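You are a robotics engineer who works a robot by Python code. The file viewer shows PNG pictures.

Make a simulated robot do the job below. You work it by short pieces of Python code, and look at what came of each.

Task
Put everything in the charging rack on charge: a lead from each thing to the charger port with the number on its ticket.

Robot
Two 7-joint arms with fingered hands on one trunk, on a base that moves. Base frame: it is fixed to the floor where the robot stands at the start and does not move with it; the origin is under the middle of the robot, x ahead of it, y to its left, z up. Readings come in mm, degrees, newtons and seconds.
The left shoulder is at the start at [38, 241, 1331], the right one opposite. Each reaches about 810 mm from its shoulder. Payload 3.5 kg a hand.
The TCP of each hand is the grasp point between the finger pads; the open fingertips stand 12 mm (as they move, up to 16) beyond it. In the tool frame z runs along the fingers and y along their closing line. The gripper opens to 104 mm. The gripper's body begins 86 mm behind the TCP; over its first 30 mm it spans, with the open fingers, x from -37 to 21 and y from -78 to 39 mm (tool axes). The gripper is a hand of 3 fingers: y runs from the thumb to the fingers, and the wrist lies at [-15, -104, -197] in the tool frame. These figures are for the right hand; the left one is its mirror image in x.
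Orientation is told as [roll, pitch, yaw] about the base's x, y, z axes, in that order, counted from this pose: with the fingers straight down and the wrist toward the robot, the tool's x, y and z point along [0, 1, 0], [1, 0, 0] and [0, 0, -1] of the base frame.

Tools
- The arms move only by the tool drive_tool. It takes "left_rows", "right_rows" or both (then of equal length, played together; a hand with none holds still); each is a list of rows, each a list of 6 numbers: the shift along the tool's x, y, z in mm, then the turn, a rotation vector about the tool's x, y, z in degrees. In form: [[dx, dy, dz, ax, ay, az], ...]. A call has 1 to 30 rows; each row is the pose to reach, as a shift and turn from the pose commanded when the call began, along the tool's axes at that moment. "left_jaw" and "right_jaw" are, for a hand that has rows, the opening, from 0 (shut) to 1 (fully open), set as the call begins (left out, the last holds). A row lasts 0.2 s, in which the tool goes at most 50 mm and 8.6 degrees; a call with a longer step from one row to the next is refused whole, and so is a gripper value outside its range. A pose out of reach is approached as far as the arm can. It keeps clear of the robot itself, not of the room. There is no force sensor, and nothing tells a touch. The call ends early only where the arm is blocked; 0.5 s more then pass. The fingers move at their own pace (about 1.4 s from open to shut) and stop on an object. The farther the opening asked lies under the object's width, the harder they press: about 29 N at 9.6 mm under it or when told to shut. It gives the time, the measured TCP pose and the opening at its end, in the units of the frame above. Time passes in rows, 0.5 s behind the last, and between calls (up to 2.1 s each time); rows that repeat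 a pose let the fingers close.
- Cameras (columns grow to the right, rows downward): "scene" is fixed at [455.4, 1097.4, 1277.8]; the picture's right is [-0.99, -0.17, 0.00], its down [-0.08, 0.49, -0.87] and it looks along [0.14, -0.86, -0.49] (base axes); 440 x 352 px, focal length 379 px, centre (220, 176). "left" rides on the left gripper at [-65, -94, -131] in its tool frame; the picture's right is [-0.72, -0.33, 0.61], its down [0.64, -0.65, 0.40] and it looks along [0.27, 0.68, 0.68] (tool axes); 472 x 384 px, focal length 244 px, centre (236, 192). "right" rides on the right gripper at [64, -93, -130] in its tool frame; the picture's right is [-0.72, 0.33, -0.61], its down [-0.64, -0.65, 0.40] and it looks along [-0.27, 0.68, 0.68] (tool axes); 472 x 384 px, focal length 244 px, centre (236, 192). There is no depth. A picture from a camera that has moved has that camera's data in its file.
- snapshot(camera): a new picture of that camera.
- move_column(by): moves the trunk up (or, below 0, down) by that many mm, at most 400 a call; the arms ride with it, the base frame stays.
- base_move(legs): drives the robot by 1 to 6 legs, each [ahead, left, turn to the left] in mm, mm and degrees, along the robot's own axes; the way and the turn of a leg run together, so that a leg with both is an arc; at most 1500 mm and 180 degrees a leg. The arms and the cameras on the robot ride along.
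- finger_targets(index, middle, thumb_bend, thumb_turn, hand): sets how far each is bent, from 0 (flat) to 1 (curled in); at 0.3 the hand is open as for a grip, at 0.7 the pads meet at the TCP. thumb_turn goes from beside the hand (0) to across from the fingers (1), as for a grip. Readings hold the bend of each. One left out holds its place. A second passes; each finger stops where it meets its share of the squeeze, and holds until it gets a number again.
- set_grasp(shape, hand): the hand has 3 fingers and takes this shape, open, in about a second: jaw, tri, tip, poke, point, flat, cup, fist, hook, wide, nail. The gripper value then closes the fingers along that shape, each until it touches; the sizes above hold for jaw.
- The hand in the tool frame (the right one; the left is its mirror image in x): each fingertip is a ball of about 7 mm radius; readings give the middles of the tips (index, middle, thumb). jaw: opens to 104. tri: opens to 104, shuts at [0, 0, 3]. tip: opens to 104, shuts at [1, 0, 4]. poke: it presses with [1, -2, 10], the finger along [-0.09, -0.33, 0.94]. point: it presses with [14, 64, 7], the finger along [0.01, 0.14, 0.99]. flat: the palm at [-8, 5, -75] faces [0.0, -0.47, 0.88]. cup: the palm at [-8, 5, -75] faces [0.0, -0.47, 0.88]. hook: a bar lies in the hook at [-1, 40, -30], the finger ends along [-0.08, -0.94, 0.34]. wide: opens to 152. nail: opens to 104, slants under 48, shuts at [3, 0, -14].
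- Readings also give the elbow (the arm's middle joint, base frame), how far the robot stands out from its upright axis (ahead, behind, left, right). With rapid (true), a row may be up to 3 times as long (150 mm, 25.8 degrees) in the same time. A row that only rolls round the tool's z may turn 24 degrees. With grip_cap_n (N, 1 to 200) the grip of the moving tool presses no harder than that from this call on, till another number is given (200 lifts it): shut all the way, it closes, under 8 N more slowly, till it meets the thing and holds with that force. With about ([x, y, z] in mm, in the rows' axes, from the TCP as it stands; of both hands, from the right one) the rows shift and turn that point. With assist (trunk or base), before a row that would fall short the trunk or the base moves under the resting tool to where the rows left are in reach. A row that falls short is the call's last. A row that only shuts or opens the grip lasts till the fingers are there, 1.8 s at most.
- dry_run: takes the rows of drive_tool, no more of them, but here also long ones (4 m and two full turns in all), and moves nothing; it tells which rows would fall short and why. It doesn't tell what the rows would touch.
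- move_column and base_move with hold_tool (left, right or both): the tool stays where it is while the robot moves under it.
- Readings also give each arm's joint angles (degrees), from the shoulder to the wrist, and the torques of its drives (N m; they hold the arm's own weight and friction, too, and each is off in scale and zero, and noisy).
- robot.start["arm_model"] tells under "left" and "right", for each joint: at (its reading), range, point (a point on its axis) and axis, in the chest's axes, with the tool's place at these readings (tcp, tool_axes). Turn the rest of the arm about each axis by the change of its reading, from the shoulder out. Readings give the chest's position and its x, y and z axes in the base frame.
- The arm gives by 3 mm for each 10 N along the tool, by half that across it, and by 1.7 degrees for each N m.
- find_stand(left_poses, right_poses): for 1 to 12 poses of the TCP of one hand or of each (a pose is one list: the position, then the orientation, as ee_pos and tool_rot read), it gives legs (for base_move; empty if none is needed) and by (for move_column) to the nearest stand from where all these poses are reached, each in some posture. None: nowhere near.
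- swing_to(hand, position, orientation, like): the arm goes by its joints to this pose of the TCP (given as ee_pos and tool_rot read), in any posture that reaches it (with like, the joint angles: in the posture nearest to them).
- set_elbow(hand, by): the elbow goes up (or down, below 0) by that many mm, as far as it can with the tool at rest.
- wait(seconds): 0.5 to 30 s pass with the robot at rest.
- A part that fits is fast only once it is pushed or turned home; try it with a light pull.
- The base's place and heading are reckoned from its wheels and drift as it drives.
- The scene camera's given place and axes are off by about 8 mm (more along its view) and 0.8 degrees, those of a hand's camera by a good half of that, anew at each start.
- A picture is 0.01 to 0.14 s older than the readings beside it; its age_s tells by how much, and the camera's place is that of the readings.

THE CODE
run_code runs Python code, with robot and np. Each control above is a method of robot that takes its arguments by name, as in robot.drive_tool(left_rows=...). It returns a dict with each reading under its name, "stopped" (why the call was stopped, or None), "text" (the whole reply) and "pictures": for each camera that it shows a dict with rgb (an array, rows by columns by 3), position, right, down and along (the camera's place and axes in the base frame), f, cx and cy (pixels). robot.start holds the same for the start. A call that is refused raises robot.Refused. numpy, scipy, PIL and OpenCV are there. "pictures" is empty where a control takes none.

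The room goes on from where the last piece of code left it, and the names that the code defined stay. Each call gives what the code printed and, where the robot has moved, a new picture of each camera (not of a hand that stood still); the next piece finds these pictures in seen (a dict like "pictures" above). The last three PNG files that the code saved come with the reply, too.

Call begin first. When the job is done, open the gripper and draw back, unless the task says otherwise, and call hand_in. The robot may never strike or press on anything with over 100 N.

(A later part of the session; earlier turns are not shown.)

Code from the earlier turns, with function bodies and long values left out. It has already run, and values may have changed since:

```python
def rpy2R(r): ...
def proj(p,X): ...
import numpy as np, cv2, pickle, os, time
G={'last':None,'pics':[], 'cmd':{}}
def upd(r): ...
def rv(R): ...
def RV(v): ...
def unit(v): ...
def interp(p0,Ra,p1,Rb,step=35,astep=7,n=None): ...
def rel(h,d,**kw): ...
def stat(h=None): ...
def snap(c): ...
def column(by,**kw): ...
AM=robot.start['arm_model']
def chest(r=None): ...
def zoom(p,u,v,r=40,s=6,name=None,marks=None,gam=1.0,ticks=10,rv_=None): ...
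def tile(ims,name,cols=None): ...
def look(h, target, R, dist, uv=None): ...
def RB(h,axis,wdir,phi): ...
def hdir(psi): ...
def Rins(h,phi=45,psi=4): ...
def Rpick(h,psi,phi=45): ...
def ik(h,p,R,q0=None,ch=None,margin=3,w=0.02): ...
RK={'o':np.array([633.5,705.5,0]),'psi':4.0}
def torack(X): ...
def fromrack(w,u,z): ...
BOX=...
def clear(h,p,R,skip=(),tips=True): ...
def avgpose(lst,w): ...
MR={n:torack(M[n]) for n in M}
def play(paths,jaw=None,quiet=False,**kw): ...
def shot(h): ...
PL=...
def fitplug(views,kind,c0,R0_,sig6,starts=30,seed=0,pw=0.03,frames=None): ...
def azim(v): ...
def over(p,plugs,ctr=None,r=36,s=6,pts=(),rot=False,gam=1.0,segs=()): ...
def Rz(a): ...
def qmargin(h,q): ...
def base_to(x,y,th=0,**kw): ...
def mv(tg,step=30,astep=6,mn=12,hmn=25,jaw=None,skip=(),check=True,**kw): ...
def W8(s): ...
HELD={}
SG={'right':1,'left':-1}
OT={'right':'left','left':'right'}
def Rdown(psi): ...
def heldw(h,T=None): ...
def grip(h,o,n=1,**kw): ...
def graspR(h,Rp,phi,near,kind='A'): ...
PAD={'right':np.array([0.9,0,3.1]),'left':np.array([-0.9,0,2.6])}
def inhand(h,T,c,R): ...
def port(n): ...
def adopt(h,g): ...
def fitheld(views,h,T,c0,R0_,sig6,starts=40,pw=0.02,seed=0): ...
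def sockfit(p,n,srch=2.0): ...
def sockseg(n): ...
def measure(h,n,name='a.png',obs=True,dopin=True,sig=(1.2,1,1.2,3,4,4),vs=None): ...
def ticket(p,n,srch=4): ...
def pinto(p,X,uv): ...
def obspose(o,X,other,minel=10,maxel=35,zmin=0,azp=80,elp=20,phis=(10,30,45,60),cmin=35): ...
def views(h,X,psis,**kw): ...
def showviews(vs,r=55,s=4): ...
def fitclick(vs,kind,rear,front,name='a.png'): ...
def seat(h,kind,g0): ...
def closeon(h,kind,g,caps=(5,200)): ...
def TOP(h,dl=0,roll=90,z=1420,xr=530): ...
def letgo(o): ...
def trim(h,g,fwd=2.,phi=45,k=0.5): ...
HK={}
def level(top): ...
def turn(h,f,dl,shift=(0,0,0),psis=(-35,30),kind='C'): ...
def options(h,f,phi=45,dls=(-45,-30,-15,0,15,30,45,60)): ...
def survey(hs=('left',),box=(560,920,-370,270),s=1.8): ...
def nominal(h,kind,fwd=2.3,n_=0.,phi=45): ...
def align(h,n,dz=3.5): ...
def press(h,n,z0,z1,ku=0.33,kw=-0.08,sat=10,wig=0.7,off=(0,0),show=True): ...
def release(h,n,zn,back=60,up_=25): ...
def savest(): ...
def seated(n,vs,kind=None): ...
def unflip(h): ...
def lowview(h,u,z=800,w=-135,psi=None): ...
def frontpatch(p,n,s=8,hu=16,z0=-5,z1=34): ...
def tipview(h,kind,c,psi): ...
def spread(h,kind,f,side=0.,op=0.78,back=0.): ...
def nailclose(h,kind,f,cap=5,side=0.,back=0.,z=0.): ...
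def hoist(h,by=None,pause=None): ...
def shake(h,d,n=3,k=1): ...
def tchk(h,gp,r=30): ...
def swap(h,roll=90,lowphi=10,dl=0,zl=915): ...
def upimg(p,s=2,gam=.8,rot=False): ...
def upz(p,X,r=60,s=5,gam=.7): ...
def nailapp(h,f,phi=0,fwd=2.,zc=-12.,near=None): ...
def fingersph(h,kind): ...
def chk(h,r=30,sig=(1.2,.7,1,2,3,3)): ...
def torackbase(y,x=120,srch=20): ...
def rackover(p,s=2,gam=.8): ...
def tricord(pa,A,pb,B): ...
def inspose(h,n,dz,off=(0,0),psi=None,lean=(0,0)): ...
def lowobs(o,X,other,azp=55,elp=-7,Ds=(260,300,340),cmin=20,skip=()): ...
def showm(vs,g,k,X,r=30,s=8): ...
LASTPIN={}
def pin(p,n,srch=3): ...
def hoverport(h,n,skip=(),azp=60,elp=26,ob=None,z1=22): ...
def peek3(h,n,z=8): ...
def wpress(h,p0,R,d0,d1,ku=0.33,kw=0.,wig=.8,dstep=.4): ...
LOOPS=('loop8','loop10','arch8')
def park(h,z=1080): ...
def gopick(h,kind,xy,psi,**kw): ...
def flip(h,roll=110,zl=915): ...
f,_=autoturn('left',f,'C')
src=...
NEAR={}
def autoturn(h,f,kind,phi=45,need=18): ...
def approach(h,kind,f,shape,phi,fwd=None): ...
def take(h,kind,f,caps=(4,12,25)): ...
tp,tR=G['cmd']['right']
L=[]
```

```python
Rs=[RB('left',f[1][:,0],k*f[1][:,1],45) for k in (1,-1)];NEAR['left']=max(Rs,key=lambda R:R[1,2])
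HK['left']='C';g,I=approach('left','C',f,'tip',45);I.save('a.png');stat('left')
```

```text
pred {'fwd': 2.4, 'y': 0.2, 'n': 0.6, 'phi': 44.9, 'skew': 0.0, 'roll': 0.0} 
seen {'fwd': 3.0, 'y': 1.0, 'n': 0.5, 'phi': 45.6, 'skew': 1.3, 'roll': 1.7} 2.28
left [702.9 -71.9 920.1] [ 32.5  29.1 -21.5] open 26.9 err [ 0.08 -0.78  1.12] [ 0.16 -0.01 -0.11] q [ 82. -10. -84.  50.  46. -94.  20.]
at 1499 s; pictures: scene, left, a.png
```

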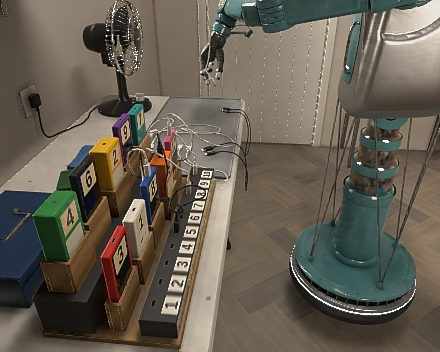

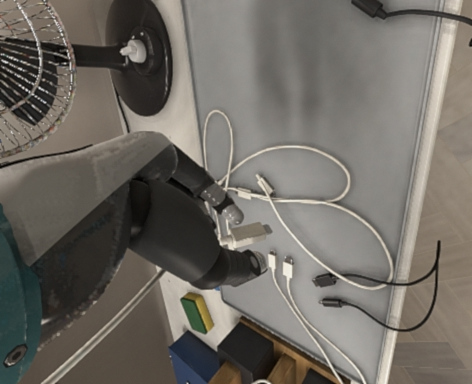

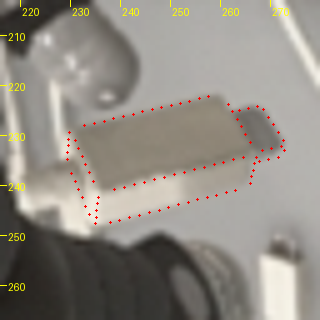

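```python
trim('left',g);I2=closeon('left','C',g,(4,12,25));ft=G['last']['left_fingertips'];assert ft[0][1]-ft[2][1]>19
level('right');column(60);vs=torackbase(660)
tile([rackover(p) for p in vs],'a.png');tile([I2,chk('left'),chk('right')],'b.png')
```

```text
left {'fwd': 5.6, 'y': -0.3, 'n': 1.8, 'phi': 42.0, 'skew': 8.3, 'roll': 1.2} 1.9
1.6 [[-1.2, 8.3, 4.4], [7.5, -2.2, -57.8], [-5.1, -12.3, 3.3]]
reloc n 14 shift [-2.8  12.9   0.39  0.33] err med/max 0.35 0.51
reloc n 14 shift [ 0.   -0.01  0.01 -0.01] err med/max 0.34 0.5
{'o': array([618.57, 736.01,  -0.52]), 'psi': np.float64(6.190798345887308)}
left C [-4.3 -0.1  8.1] [-0.74  0.21  0.64] 1.21 [[-2.9, -5.3, 0.9], [7.9, 0.9, -0.1]]
right A [ 3.3 -0.   3.7] [0.67 0.01 0.74] 2.18 [[0.3, 11.8, 3.8], [0.5, -13.5, 3.1]]
at 1525 s; pictures: scene, right, left, a.png, b.png
```

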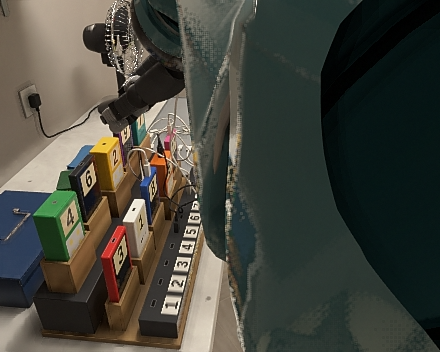

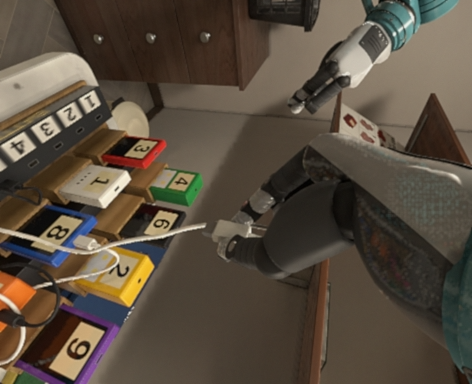

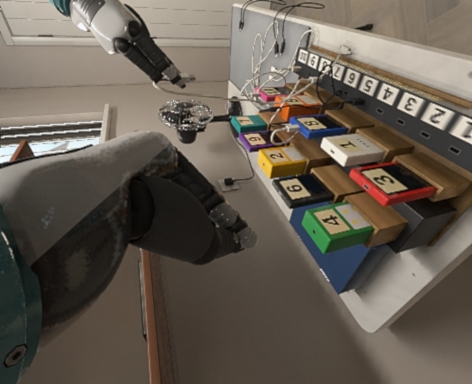

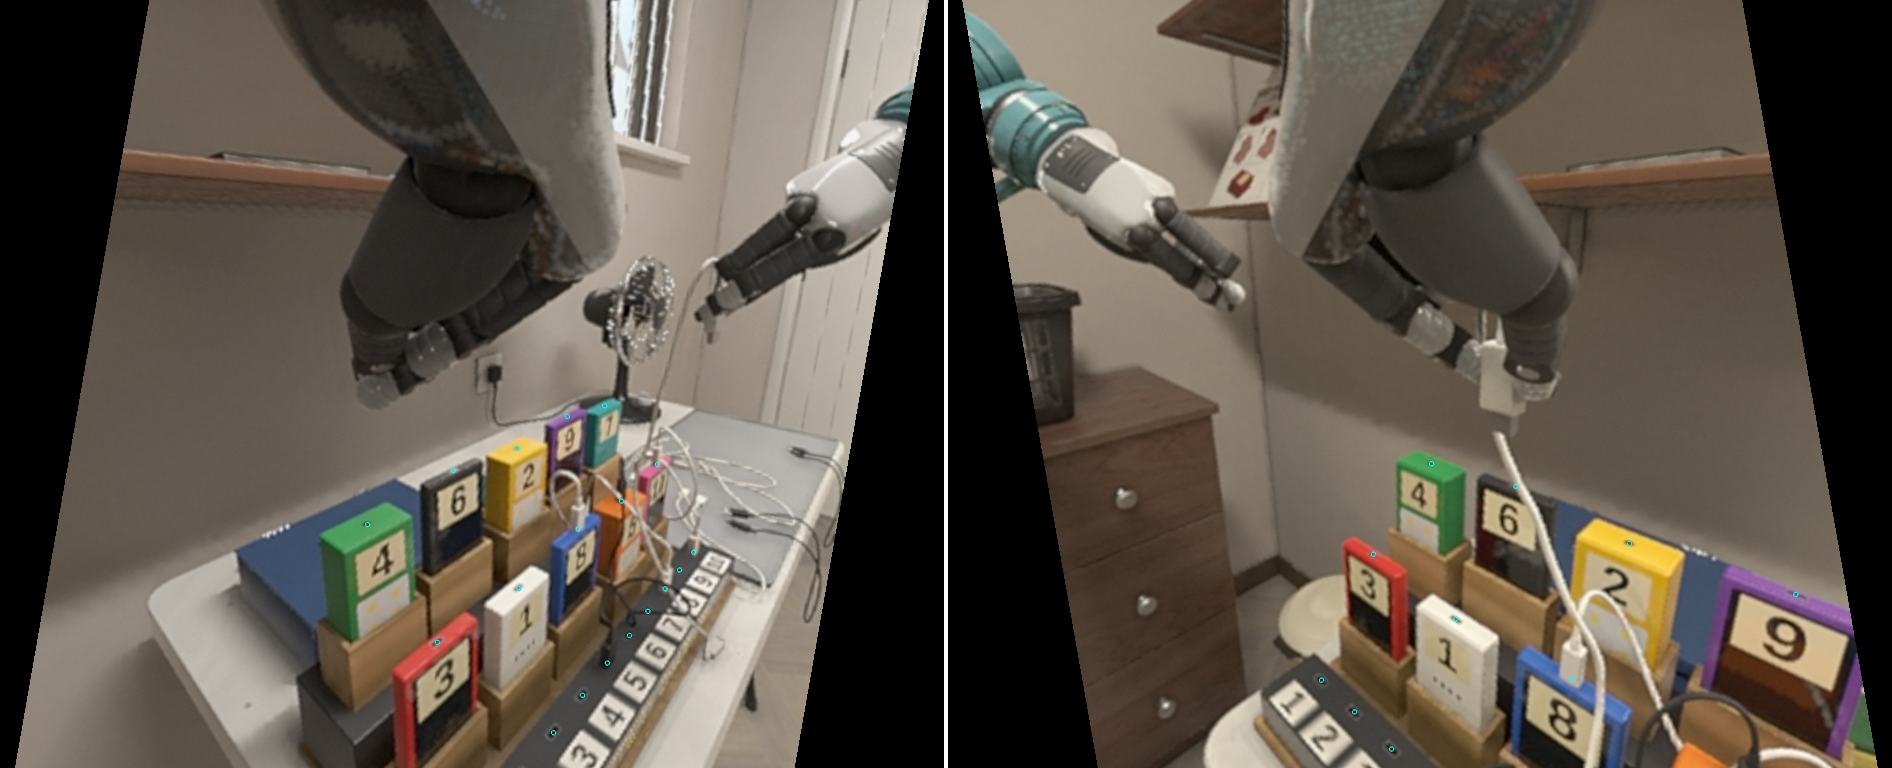

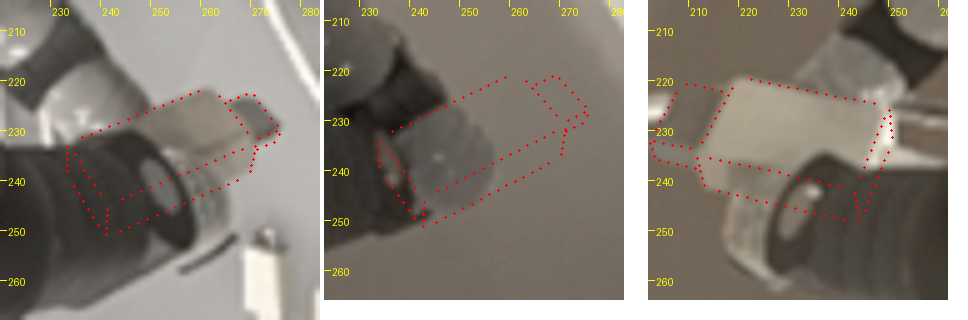

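```python
HELD.pop('left',None);grip('left',0.3,grip_cap_n=200);grip('left',0.06)
X=fromrack(-40,320,800);R=Rins('left',30,RK['psi']-25);mv({'left':(look('left',X,R,380,(290,160)),R)},skip=LOOPS);v=shot('left');upz(v,X+[0,0,40],110,4).save('a.png')
```

```text
at 1532 s; pictures: scene, left, a.png
```

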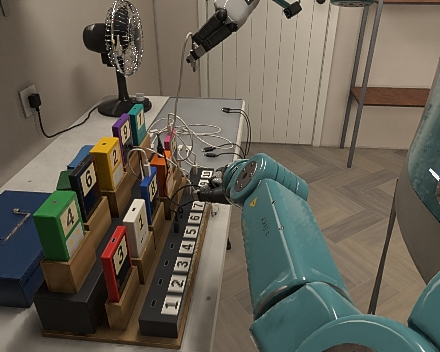

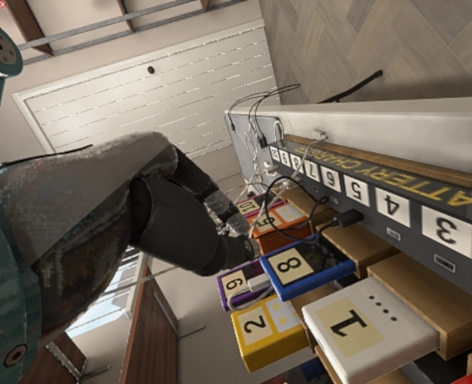

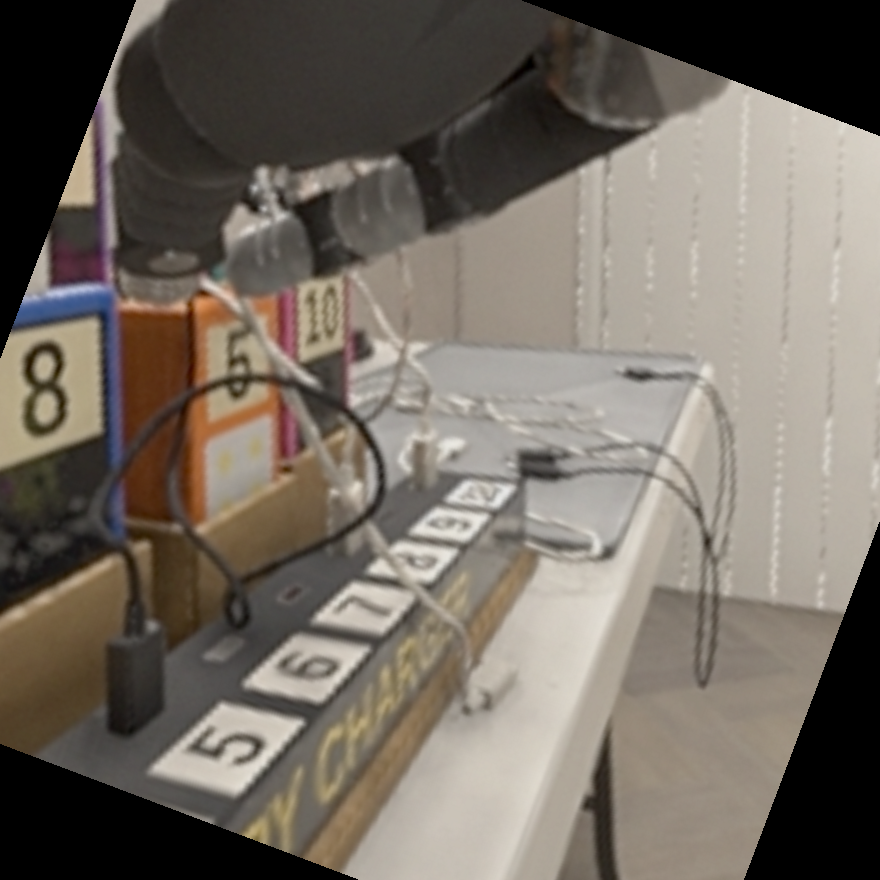

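```python
mv({'left':[(G['cmd']['left'][0]+[-50,30,30],None),(np.array([520,720,1000.]),Rins('left',45,-20))]},skip=LOOPS)
print(torack(G['cmd']['right'][0]))
P=fromrack(-50,295,0)
mv({'right':[(np.array([P[0],P[1],1170]),Rpick('right',150,45))]},step=10)
base_to(50,P[1]+60,hold_tool='right')
mv({'right':[(np.array([P[0],P[1],1260]),Rpick('right',110,45)),(np.array([P[0]-10,P[1],1350]),rpy2R([85,0,0]))]},step=8)
S=snap('scene');v=shot('left');tile([zoom(S,200,170,70,5),upz(v,fromrack(-40,290,860),100,3)],'a.png');stat()
```

```text
[ -45.52  207.61 1129.92]
left [452.8 571.9 998.3] [  44.9   -0.1 -110. ] open 7.9 err [ 0.  -0.2 -0.1] [ 0.09 -0.03  0.  ] q [ 67.  54. -88. 131.  47. -31. -37.]
right [ 591.   436.6 1350. ] [84.9  0.   0.5] open 9.5 err [ 0.08 -0.19  0.  ] [-0.03 -0.    0.13] q [ 87.  53. -65. 107.  92. -23.  86.]
base [55.5, 513.2, -0.5] chest [84.9, 512.1, 1277.3] [0.997, -0.0056, -0.0774] out [578.0, 240.0, 530.0, 538.0] t 1546.9
at 1547 s; pictures: scene, right, left, a.png
```

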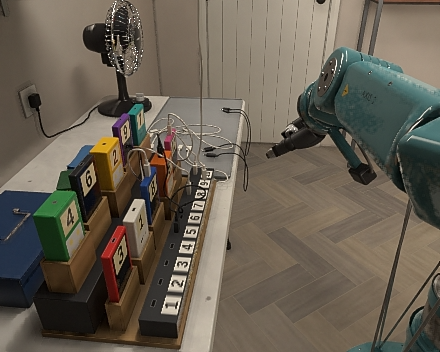

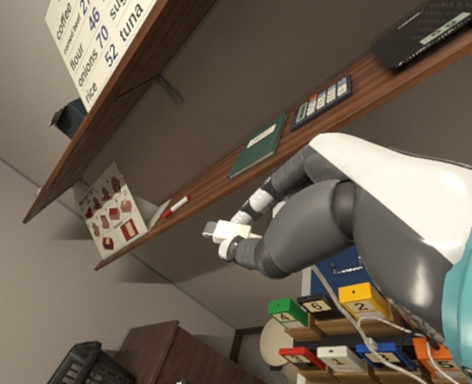

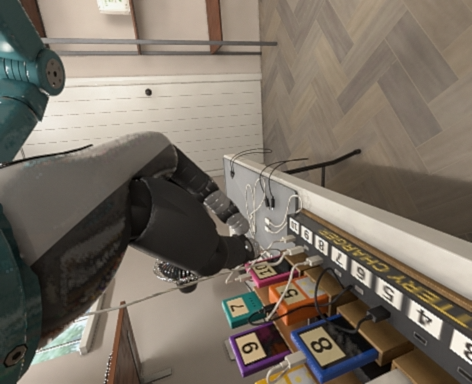

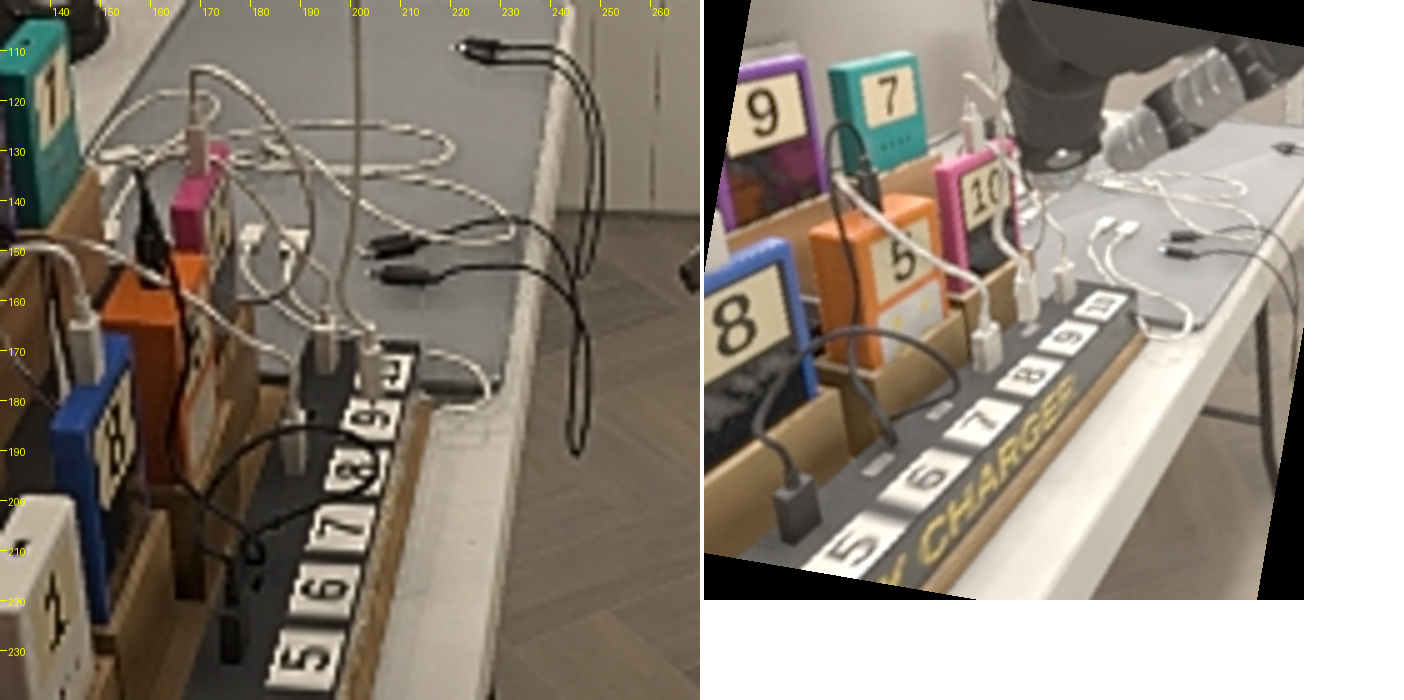

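```python
T=TOP('right',0,100,1480,520);mv({'right':[(G['cmd']['right'][0]+[-5,0,70],None),T]},step=8);W8(5)
vs=views('left',T[0]-[0,0,515],(-35,0,32),up_=55);showviews(vs,r=42,s=6)
```

```text
at 1565 s; pictures: scene, right, left, a.png
```

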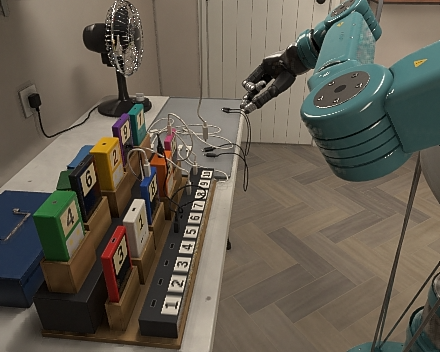

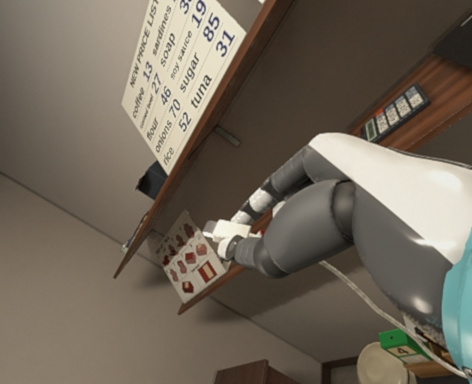

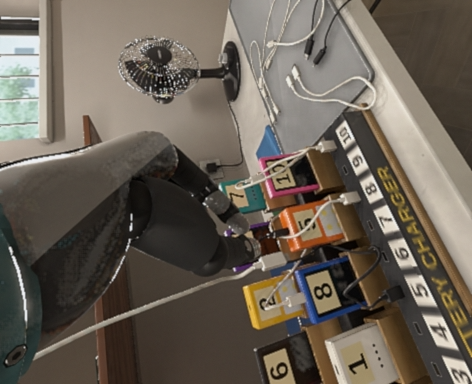

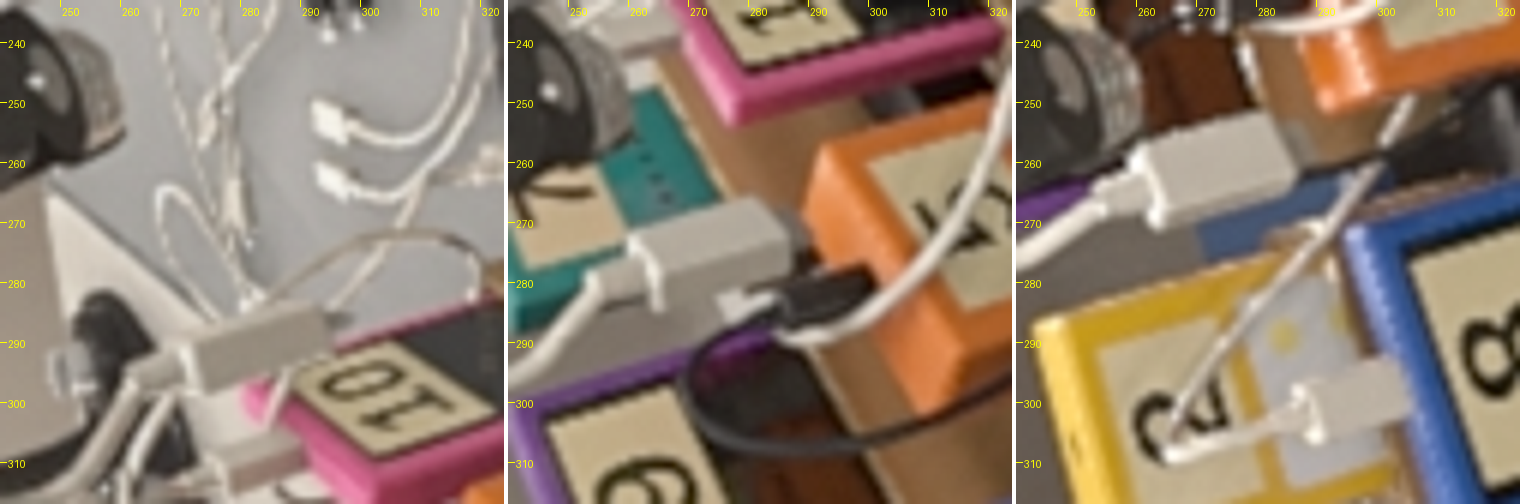

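```python
f=fitclick(vs,'C',[(271,294.5),(263,277.5),(262,263.5)],[(293.5,288),(284.5,272),(284.5,257)],name='c.png');f,_=autoturn('left',f,'C')
HK['left']='C';g,I=approach('left','C',f,'tip',45);I.save('a.png')
```

```text
C L 26.0 [0.17, 0.5, 0.35] [0.22, 0.32, 0.34] c [597.39 467.3  971.85] axis [ 0.03  0.02 -1.  ] az 27 [2.57, 2.28, 2.16, 2.05, 2.51, 2.66] 2.67
(np.float64(18.0), 0, array([0., 0., 0.]), 32, 39, 27)
pred {'fwd': 1.9, 'y': -0.1, 'n': -0.5, 'phi': 45.1, 'skew': -0.0, 'roll': 0.1} 
seen {'fwd': 1.6, 'y': -0.4, 'n': -0.3, 'phi': 43.9, 'skew': 0.4, 'roll': -1.4} 3.37
at 1570 s; pictures: scene, left, c.png, a.png
```

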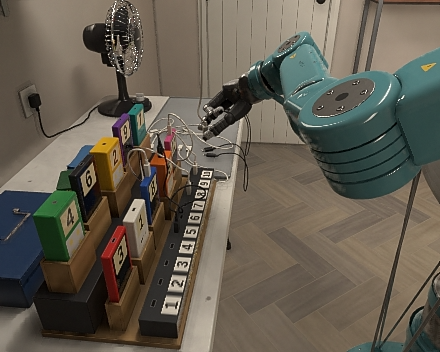

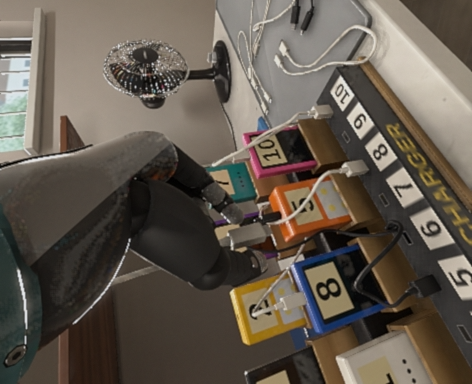

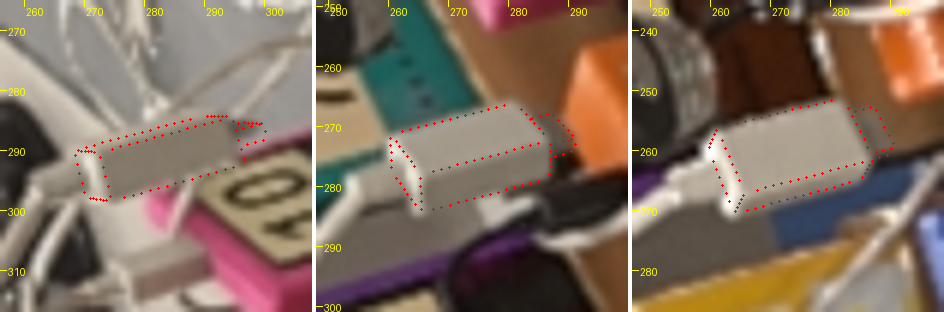

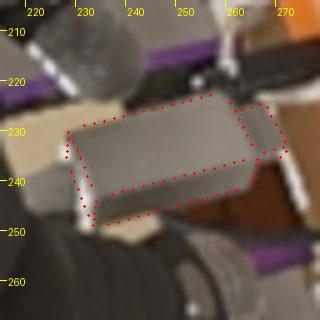

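```python
trim('left',g);I2=closeon('left','C',g,(4,12,25));rel('left',[-10,10,40],step=3);tile([I2,chk('left')],'a.png')
```

```text
left {'fwd': 2.1, 'y': 0.5, 'n': -1.3, 'phi': 44.5, 'skew': -3.4, 'roll': -2.0} 2.4
8.1 [[-0.7, 10.4, 4.2], [7.7, -3.0, -57.9], [-0.7, -9.9, 2.4]]
left C [-4.1  1.2  3.2] [-0.74  0.    0.68] 2.4 [[-0.7, 10.4, 4.2], [-1.2, -9.9, 1.2]]
at 1578 s; pictures: scene, left, a.png
```

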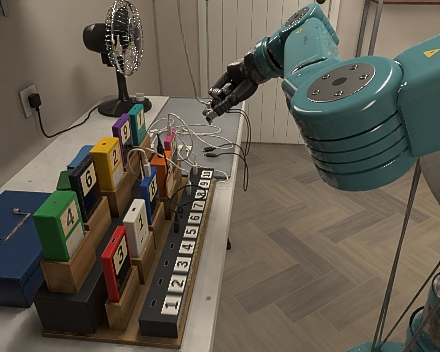

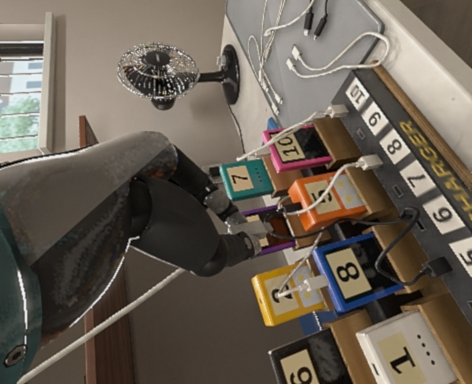

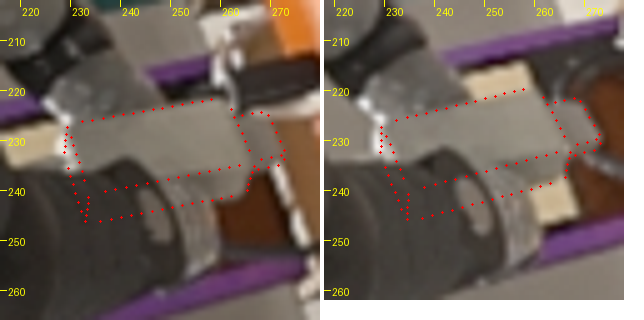

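```python
src='''
def level(top,dz=0):
    o=top;h=OT[o];s=SG[h];b=G['last']['robot x, y, heading'];c0=np.array([b[0]+525,b[1],dz]);Y=np.array([0,1.,0]);Z=np.array([0,0,1.])
    mv({h:[(c0-s*50*Y+950*Z,Rins(h,45,0)),(c0-s*130*Y+1000*Z,None),(c0-s*140*Y+1050*Z,None),(c0-s*140*Y+1070*Z,Rins(h,45,4))],
        o:[(c0+s*110*Y+1370*Z,rpy2R([-s*85,0,0])),(c0+s*170*Y+1220*Z,Rpick(o,-s*100,45)),(c0+s*170*Y+1110*Z,Rpick(o,-s*150,45)),(c0+s*140*Y+1070*Z,Rins(o,45,4))]},step=22)
def gripok():
    for h in HELD:
        ft=G['last'][h+'_fingertips'];print(h,ft[0],ft[2])
        if ft[0][1]-ft[2][1]<(19 if HELD[h][0]!='B' else 17) or abs(ft[0][0]-ft[2][0])>3.6: raise Exception('grip doubtful '+h)
def hoverdev(h,n,skip=(),azp=70,elp=22,ob=None,dz=8):
    o=OT[h];ps=inspose(h,n,3)
    ob=ob or obspose(o,port(n),ps,azp=azp,elp=elp,cmin=25);print('apart',np.linalg.norm(ob[0]-ps[0]).round())
    mv({h:[(ps[0]+[-15,0,90],ps[1]),(ps[0]+[0,0,25],ps[1])],o:[(ob[0]+[-15,0,70],ob[1]),ob]},step=14,mn=8,skip=skip)
    mv({h:inspose(h,n,dz)},mn=0,step=5,skip=skip);W8(.5)
    g,vs=measure(h,n,sig=(.8,.7,.8,2,2,2));print(inhand(h,vs[0]['T'],g[0],g[1]));return g,vs
'''
open('/workdir/lib29.py','a').write(src);exec(src)
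level('right',60);gripok();vs=torackbase(670);gripok()
tile([rackover(p) for p in vs],'b.png');tile([chk('left'),chk('right')],'c.png')
h='left';n='d3';g,vs=hoverdev(h,n)
```

```text
right [0.3, 11.8, 3.8] [1.5, -12.8, 3.5]
left [-0.5, 12.1, 3.8] [0.0, -10.4, 2.0]
reloc n 14 shift [-0.62 -2.23  0.15  1.44] err med/max 0.12 0.26
reloc n 14 shift [ 0.   -0.01  0.   -0.  ] err med/max 0.12 0.26
{'o': array([617.72, 733.75,   0.91]), 'psi': np.float64(6.342190819280991)}
right [0.3, 11.8, 3.8] [1.5, -12.8, 3.5]
left [-0.5, 12.1, 3.8] [0.0, -10.4, 2.0]
left C [-3.3  1.1  3.1] [-0.71 -0.03  0.7 ] 1.65 [[-0.5, 12.1, 3.8], [0.0, -10.4, 2.0]]
right A [ 3.3 -0.2  3.7] [0.68 0.03 0.74] 2.12 [[0.3, 11.8, 3.8], [1.5, -12.8, 3.5]]
obs [697.2  584.24 999.89] el,az,D,clr,hh,los,phi,dps [25, 69, 320, 26, 66, 9, 45, 15]
apart 161.0
pins differ left [-0.46 -1.75  0.95] [-0.16 -0.8   0.44]
no pin in right
d3 tip(w,u,z) [-1.83 -0.14  9.09] pred [ 0.2 -0.6  8.2] lean(w,u) -2.1 -0.2 yaw -0.7 sc 1.87 pins [[-0.3, -1.1, 0.6], [0.0]]
{'fwd': 1.2, 'y': 1.8, 'n': -2.6, 'phi': 42.7, 'skew': -2.1, 'roll': -1.1}
at 1598 s; pictures: scene, right, left, b.png, c.png, a.png
```

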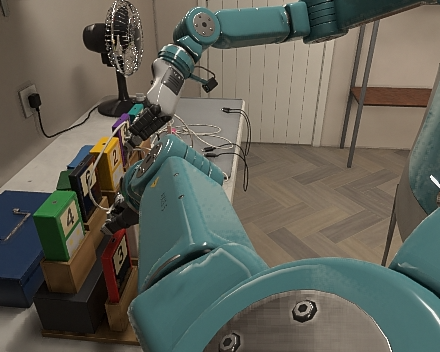

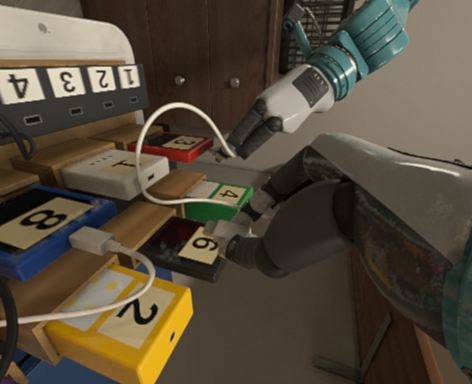

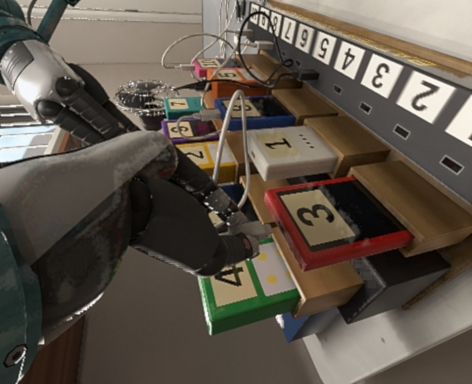

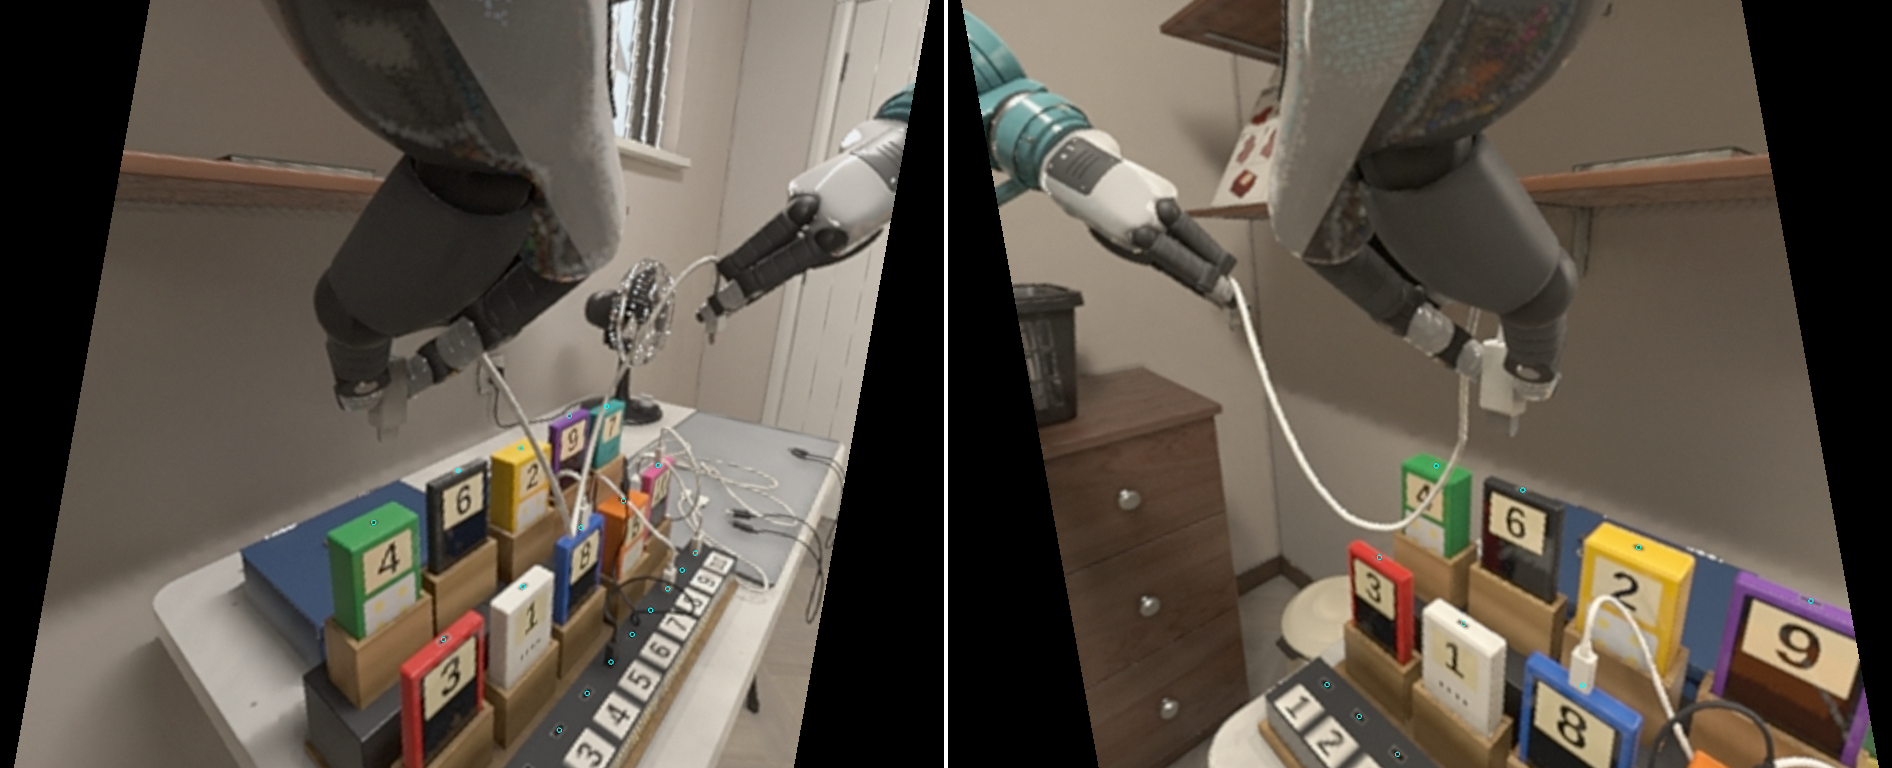

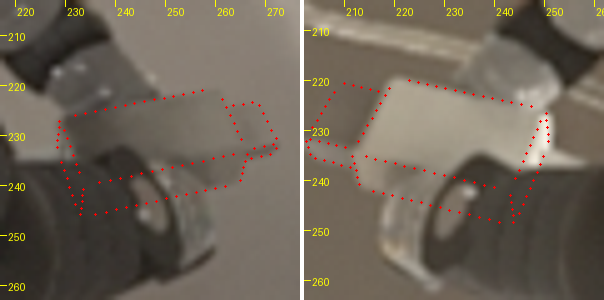

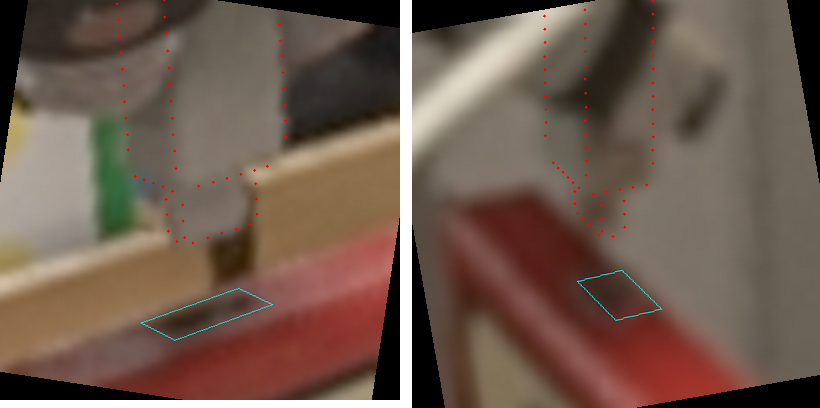

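```python
v=vs[1];u=proj(v,port(n));print(u,sockfit(v,n,3),ticket(v,n));over(v,[],port(n)+[0,0,3],r=14,s=24,gam=.6,segs=sockseg(n)).save('a.png')
```

```text
[203.48 150.91] (array([203.93, 149.31]), 0.43732724562661507) None
at 1598 s; pictures: a.png
```

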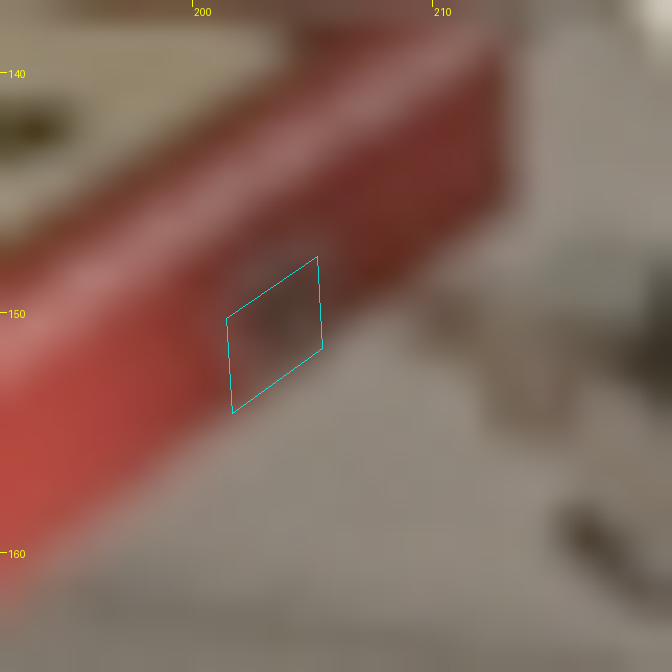

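```python
LASTPIN[('right',n)]=pinto(v,port(n),(203.8,149.8));print(LASTPIN[('right',n)])
g,vs=measure(h,n,sig=(.8,.7,.8,2,2,2));adopt(h,g)
mv({h:inspose(h,n,3.5)},step=2,mn=0,skip=tuple(BOX));g,vs=measure(h,n,sig=(.6,.6,.6,1.5,1.5,1.5),name='b.png')
```

```text
[ 1.42 -0.48 -0.23]
pins differ left [-0.47 -1.76  0.94] [-0.16 -0.8   0.44]
no pin in right
d3 tip(w,u,z) [-0.76  0.58  8.81] pred [ 0.2 -0.6  8.2] lean(w,u) -1.2 0.2 yaw -0.2 sc 1.89 pins [[-0.3, -1.1, 0.6], [1.4, -0.5, -0.2]]
no pin in right
d3 tip(w,u,z) [ 0.76 -1.12  3.74] pred [-0.2  0.3  3.6] lean(w,u) 0.7 -1.8 yaw 0.2 sc 1.93 pins [[0.2, 0.1, 0.3], [1.4, -0.5, -0.2]]
at 1599 s; pictures: scene, left, a.png, b.png
```

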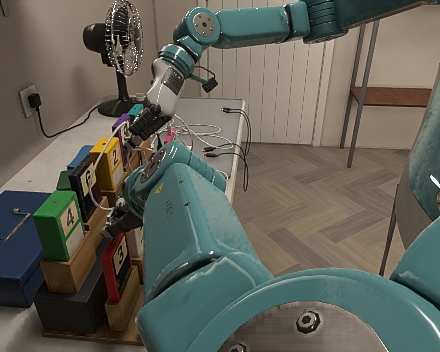

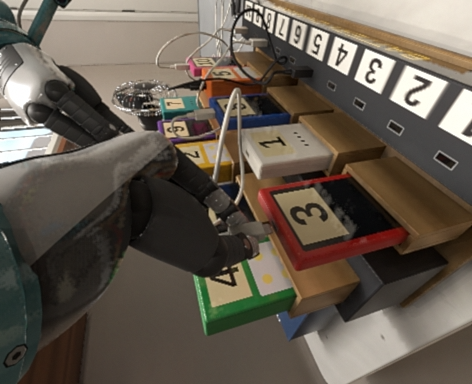

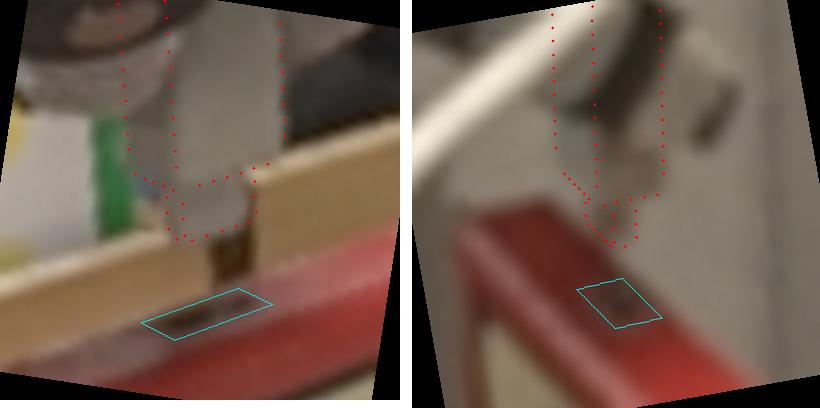

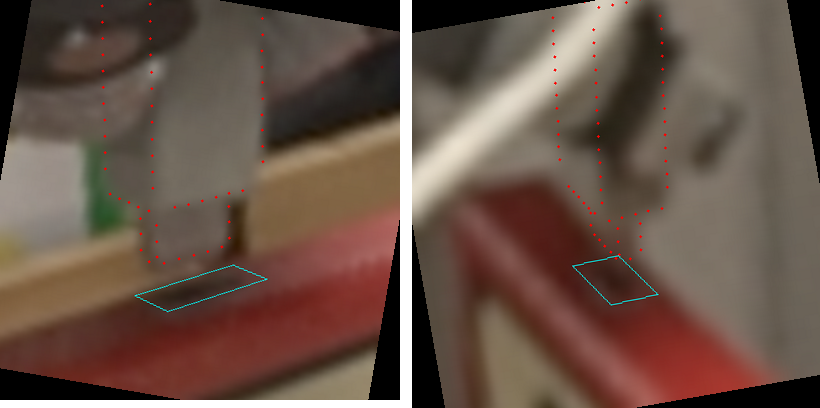

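```python
src='''
def centre(h,n,dz=3.,tol=0.55,it=3):
    for i in range(it):
        mv({h:inspose(h,n,dz)},step=2,mn=0,skip=tuple(BOX));g,vs=measure(h,n,sig=(.6,.6,.6,1.5,1.5,1.5),name='b.png');k=HELD[h][0]
        e=torack(g[0]+g[1][:,0]*(PL[k]['L']/2+PL[k]['tl']))-MR[n];old=heldw(h)
        adopt(h,avgpose([(g[0],g[1]),old[1:]],[.75,.25]))
        if np.hypot(e[0],e[1])<tol: return True
    return np.hypot(e[0],e[1])<1
'''
open('/workdir/lib29.py','a').write(src);exec(src)
adopt(h,g)
if centre(h,n): ims=press(h,n,1.5,-7);tile(ims,'a.png')
```

```text
no pin in right
d3 tip(w,u,z) [-0.03 -0.45  2.44] pred [ 0.1 -0.1  3. ] lean(w,u) -0.2 -0.1 yaw -0.1 sc 1.93 pins [[0.2, 0.3, -0.0], [1.4, -0.5, -0.2]]
dz -7 err [-0.6 -2.   3.6] F [ 2. -5.  5.]
at 1604 s; pictures: scene, left, b.png, a.png
```

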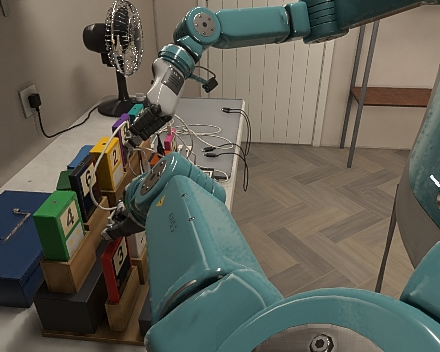

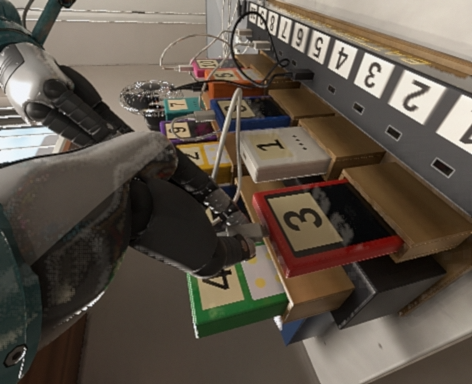

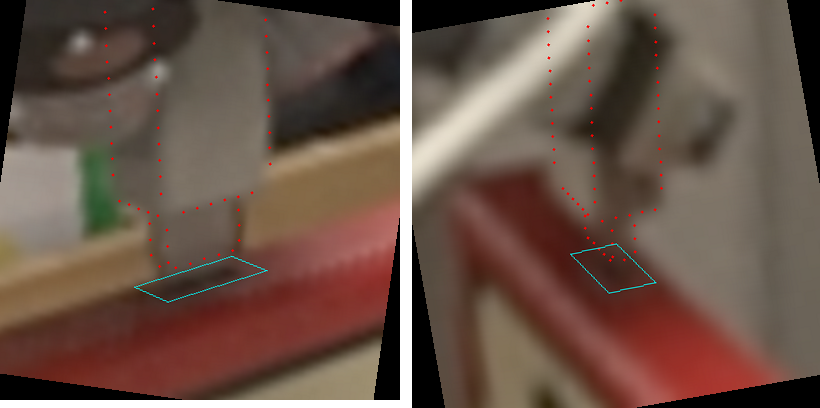

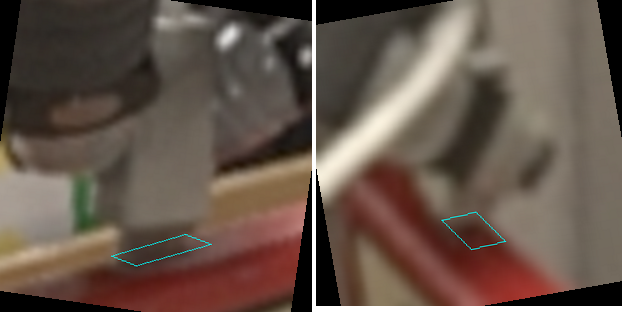

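```python
ims=press(h,n,-7,-11.5);ims+=press(h,n,-11.5,-15.5);tile(ims,'a.png');print(G['last'][h+'_fingertips'])
```

```text
dz -11.5 err [ 0.4 -3.   5.4] F [ 0. -4. 10.]
dz -15.5 err [-0.3 -4.1  7.7] F [ 3. -7. 11.]
[[-0.5, 12.1, 3.8], [7.7, -3.0, -57.9], [7.0, -7.8, 1.0]]
at 1608 s; pictures: scene, left, a.png
```

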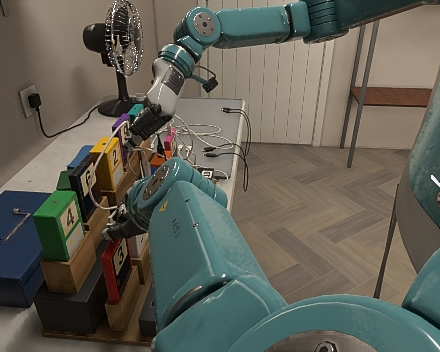

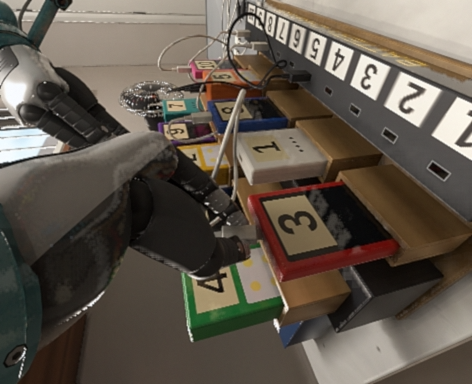

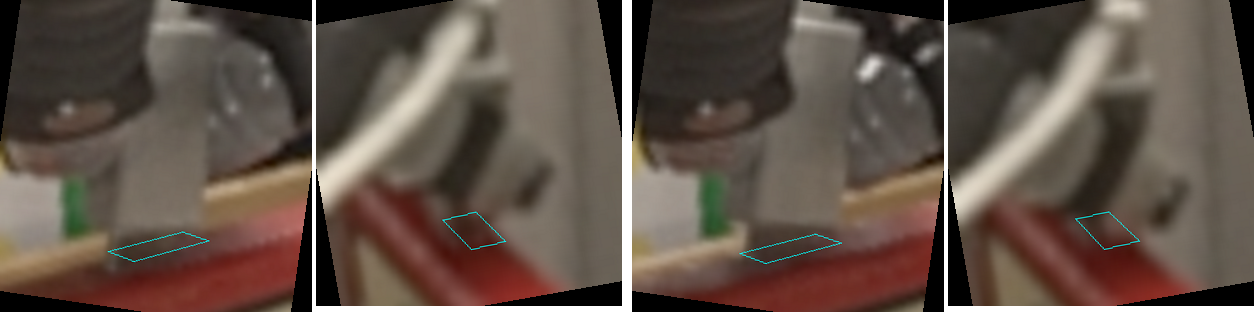

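```python
c=G['cmd'][h];t=inspose(h,n,-5);play({h:interp(*c,*t,1.5)});print((G['meas'][h][0]-G['cmd'][h][0]).round(1),G['last'][h+'_fingertips'][0::2])
tile([over(shot(k),[],port(n)+[0,0,14],r=r,s=s,rot=True,gam=.6,segs=sockseg(n)+[(port(n),port(n)+[0,0,35])]) for k,r,s in ((h,36,8),(OT[h],24,12))],'a.png')
```

```text
[ 0.4 -0.8 -1.7] [[-2.9, 12.1, 4.6], [4.6, -7.9, 1.1]]
at 1610 s; pictures: scene, a.png
```

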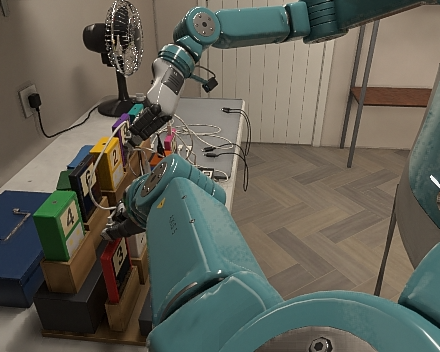

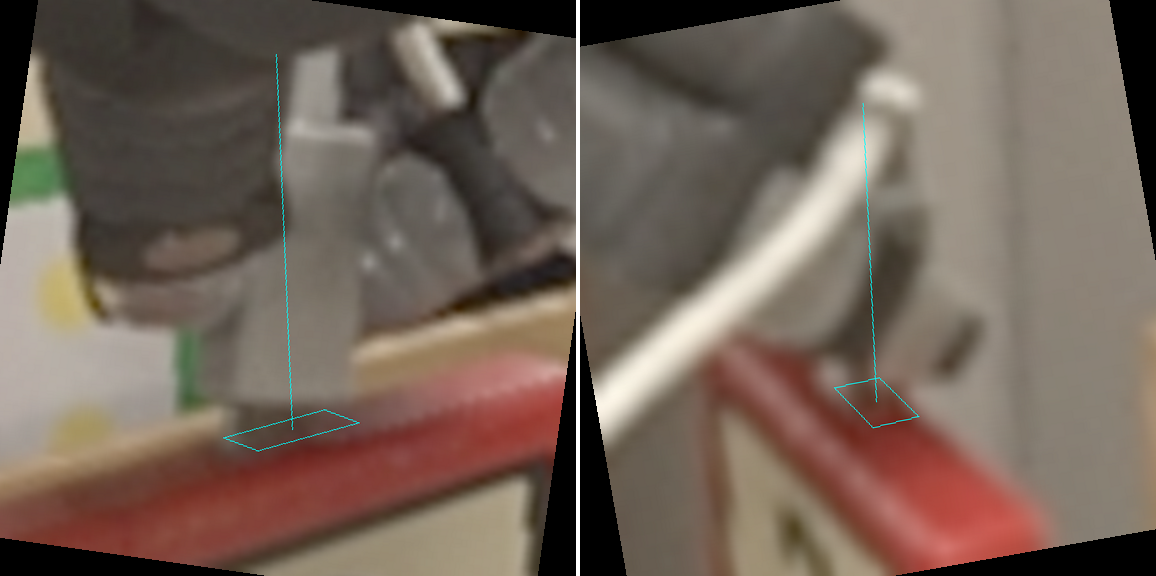

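```python
vs=[pin(shot(k),n) for k in (h,OT[h])];T=vs[0]['T'];Rp=RV(-10*hdir(RK['psi'])*-1)@Rdown(RK['psi']);print(torack(RK['o']+Rp[:,0]))
c0=port(n)+[0,0,-2]-Rp[:,0]*19.3
g=fitheld(vs,h,T,c0,Rp,(1,1,1,6,5,5));tip=g[0]+g[1][:,0]*19.3;Rr=Rz(-RK['psi'])@g[1];a=Rr[:,0];wd=Rr[:,1]*np.sign(Rr[1,1])
print(torack(tip)-MR[n],torack(g[0])-MR[n],np.degrees(a[0]),-np.degrees(a[1]),np.degrees(-wd[0]),g[2],inhand(h,T,g[0],g[1]))
showm(vs,g,'C',port(n)+[0,0,14],r=32)
```

```text
no pin in right
[-0.   -0.17 -0.98]
[-1.33 -3.27 -1.73] [-0.6   2.14 16.78] -2.175176082060162 -16.05379875275089 2.175067883612095 1.73 {'fwd': -3.5, 'y': 2.8, 'n': -2.3, 'phi': 42.0, 'skew': -19.3, 'roll': 2.3}
at 1610 s; pictures: a.png
```

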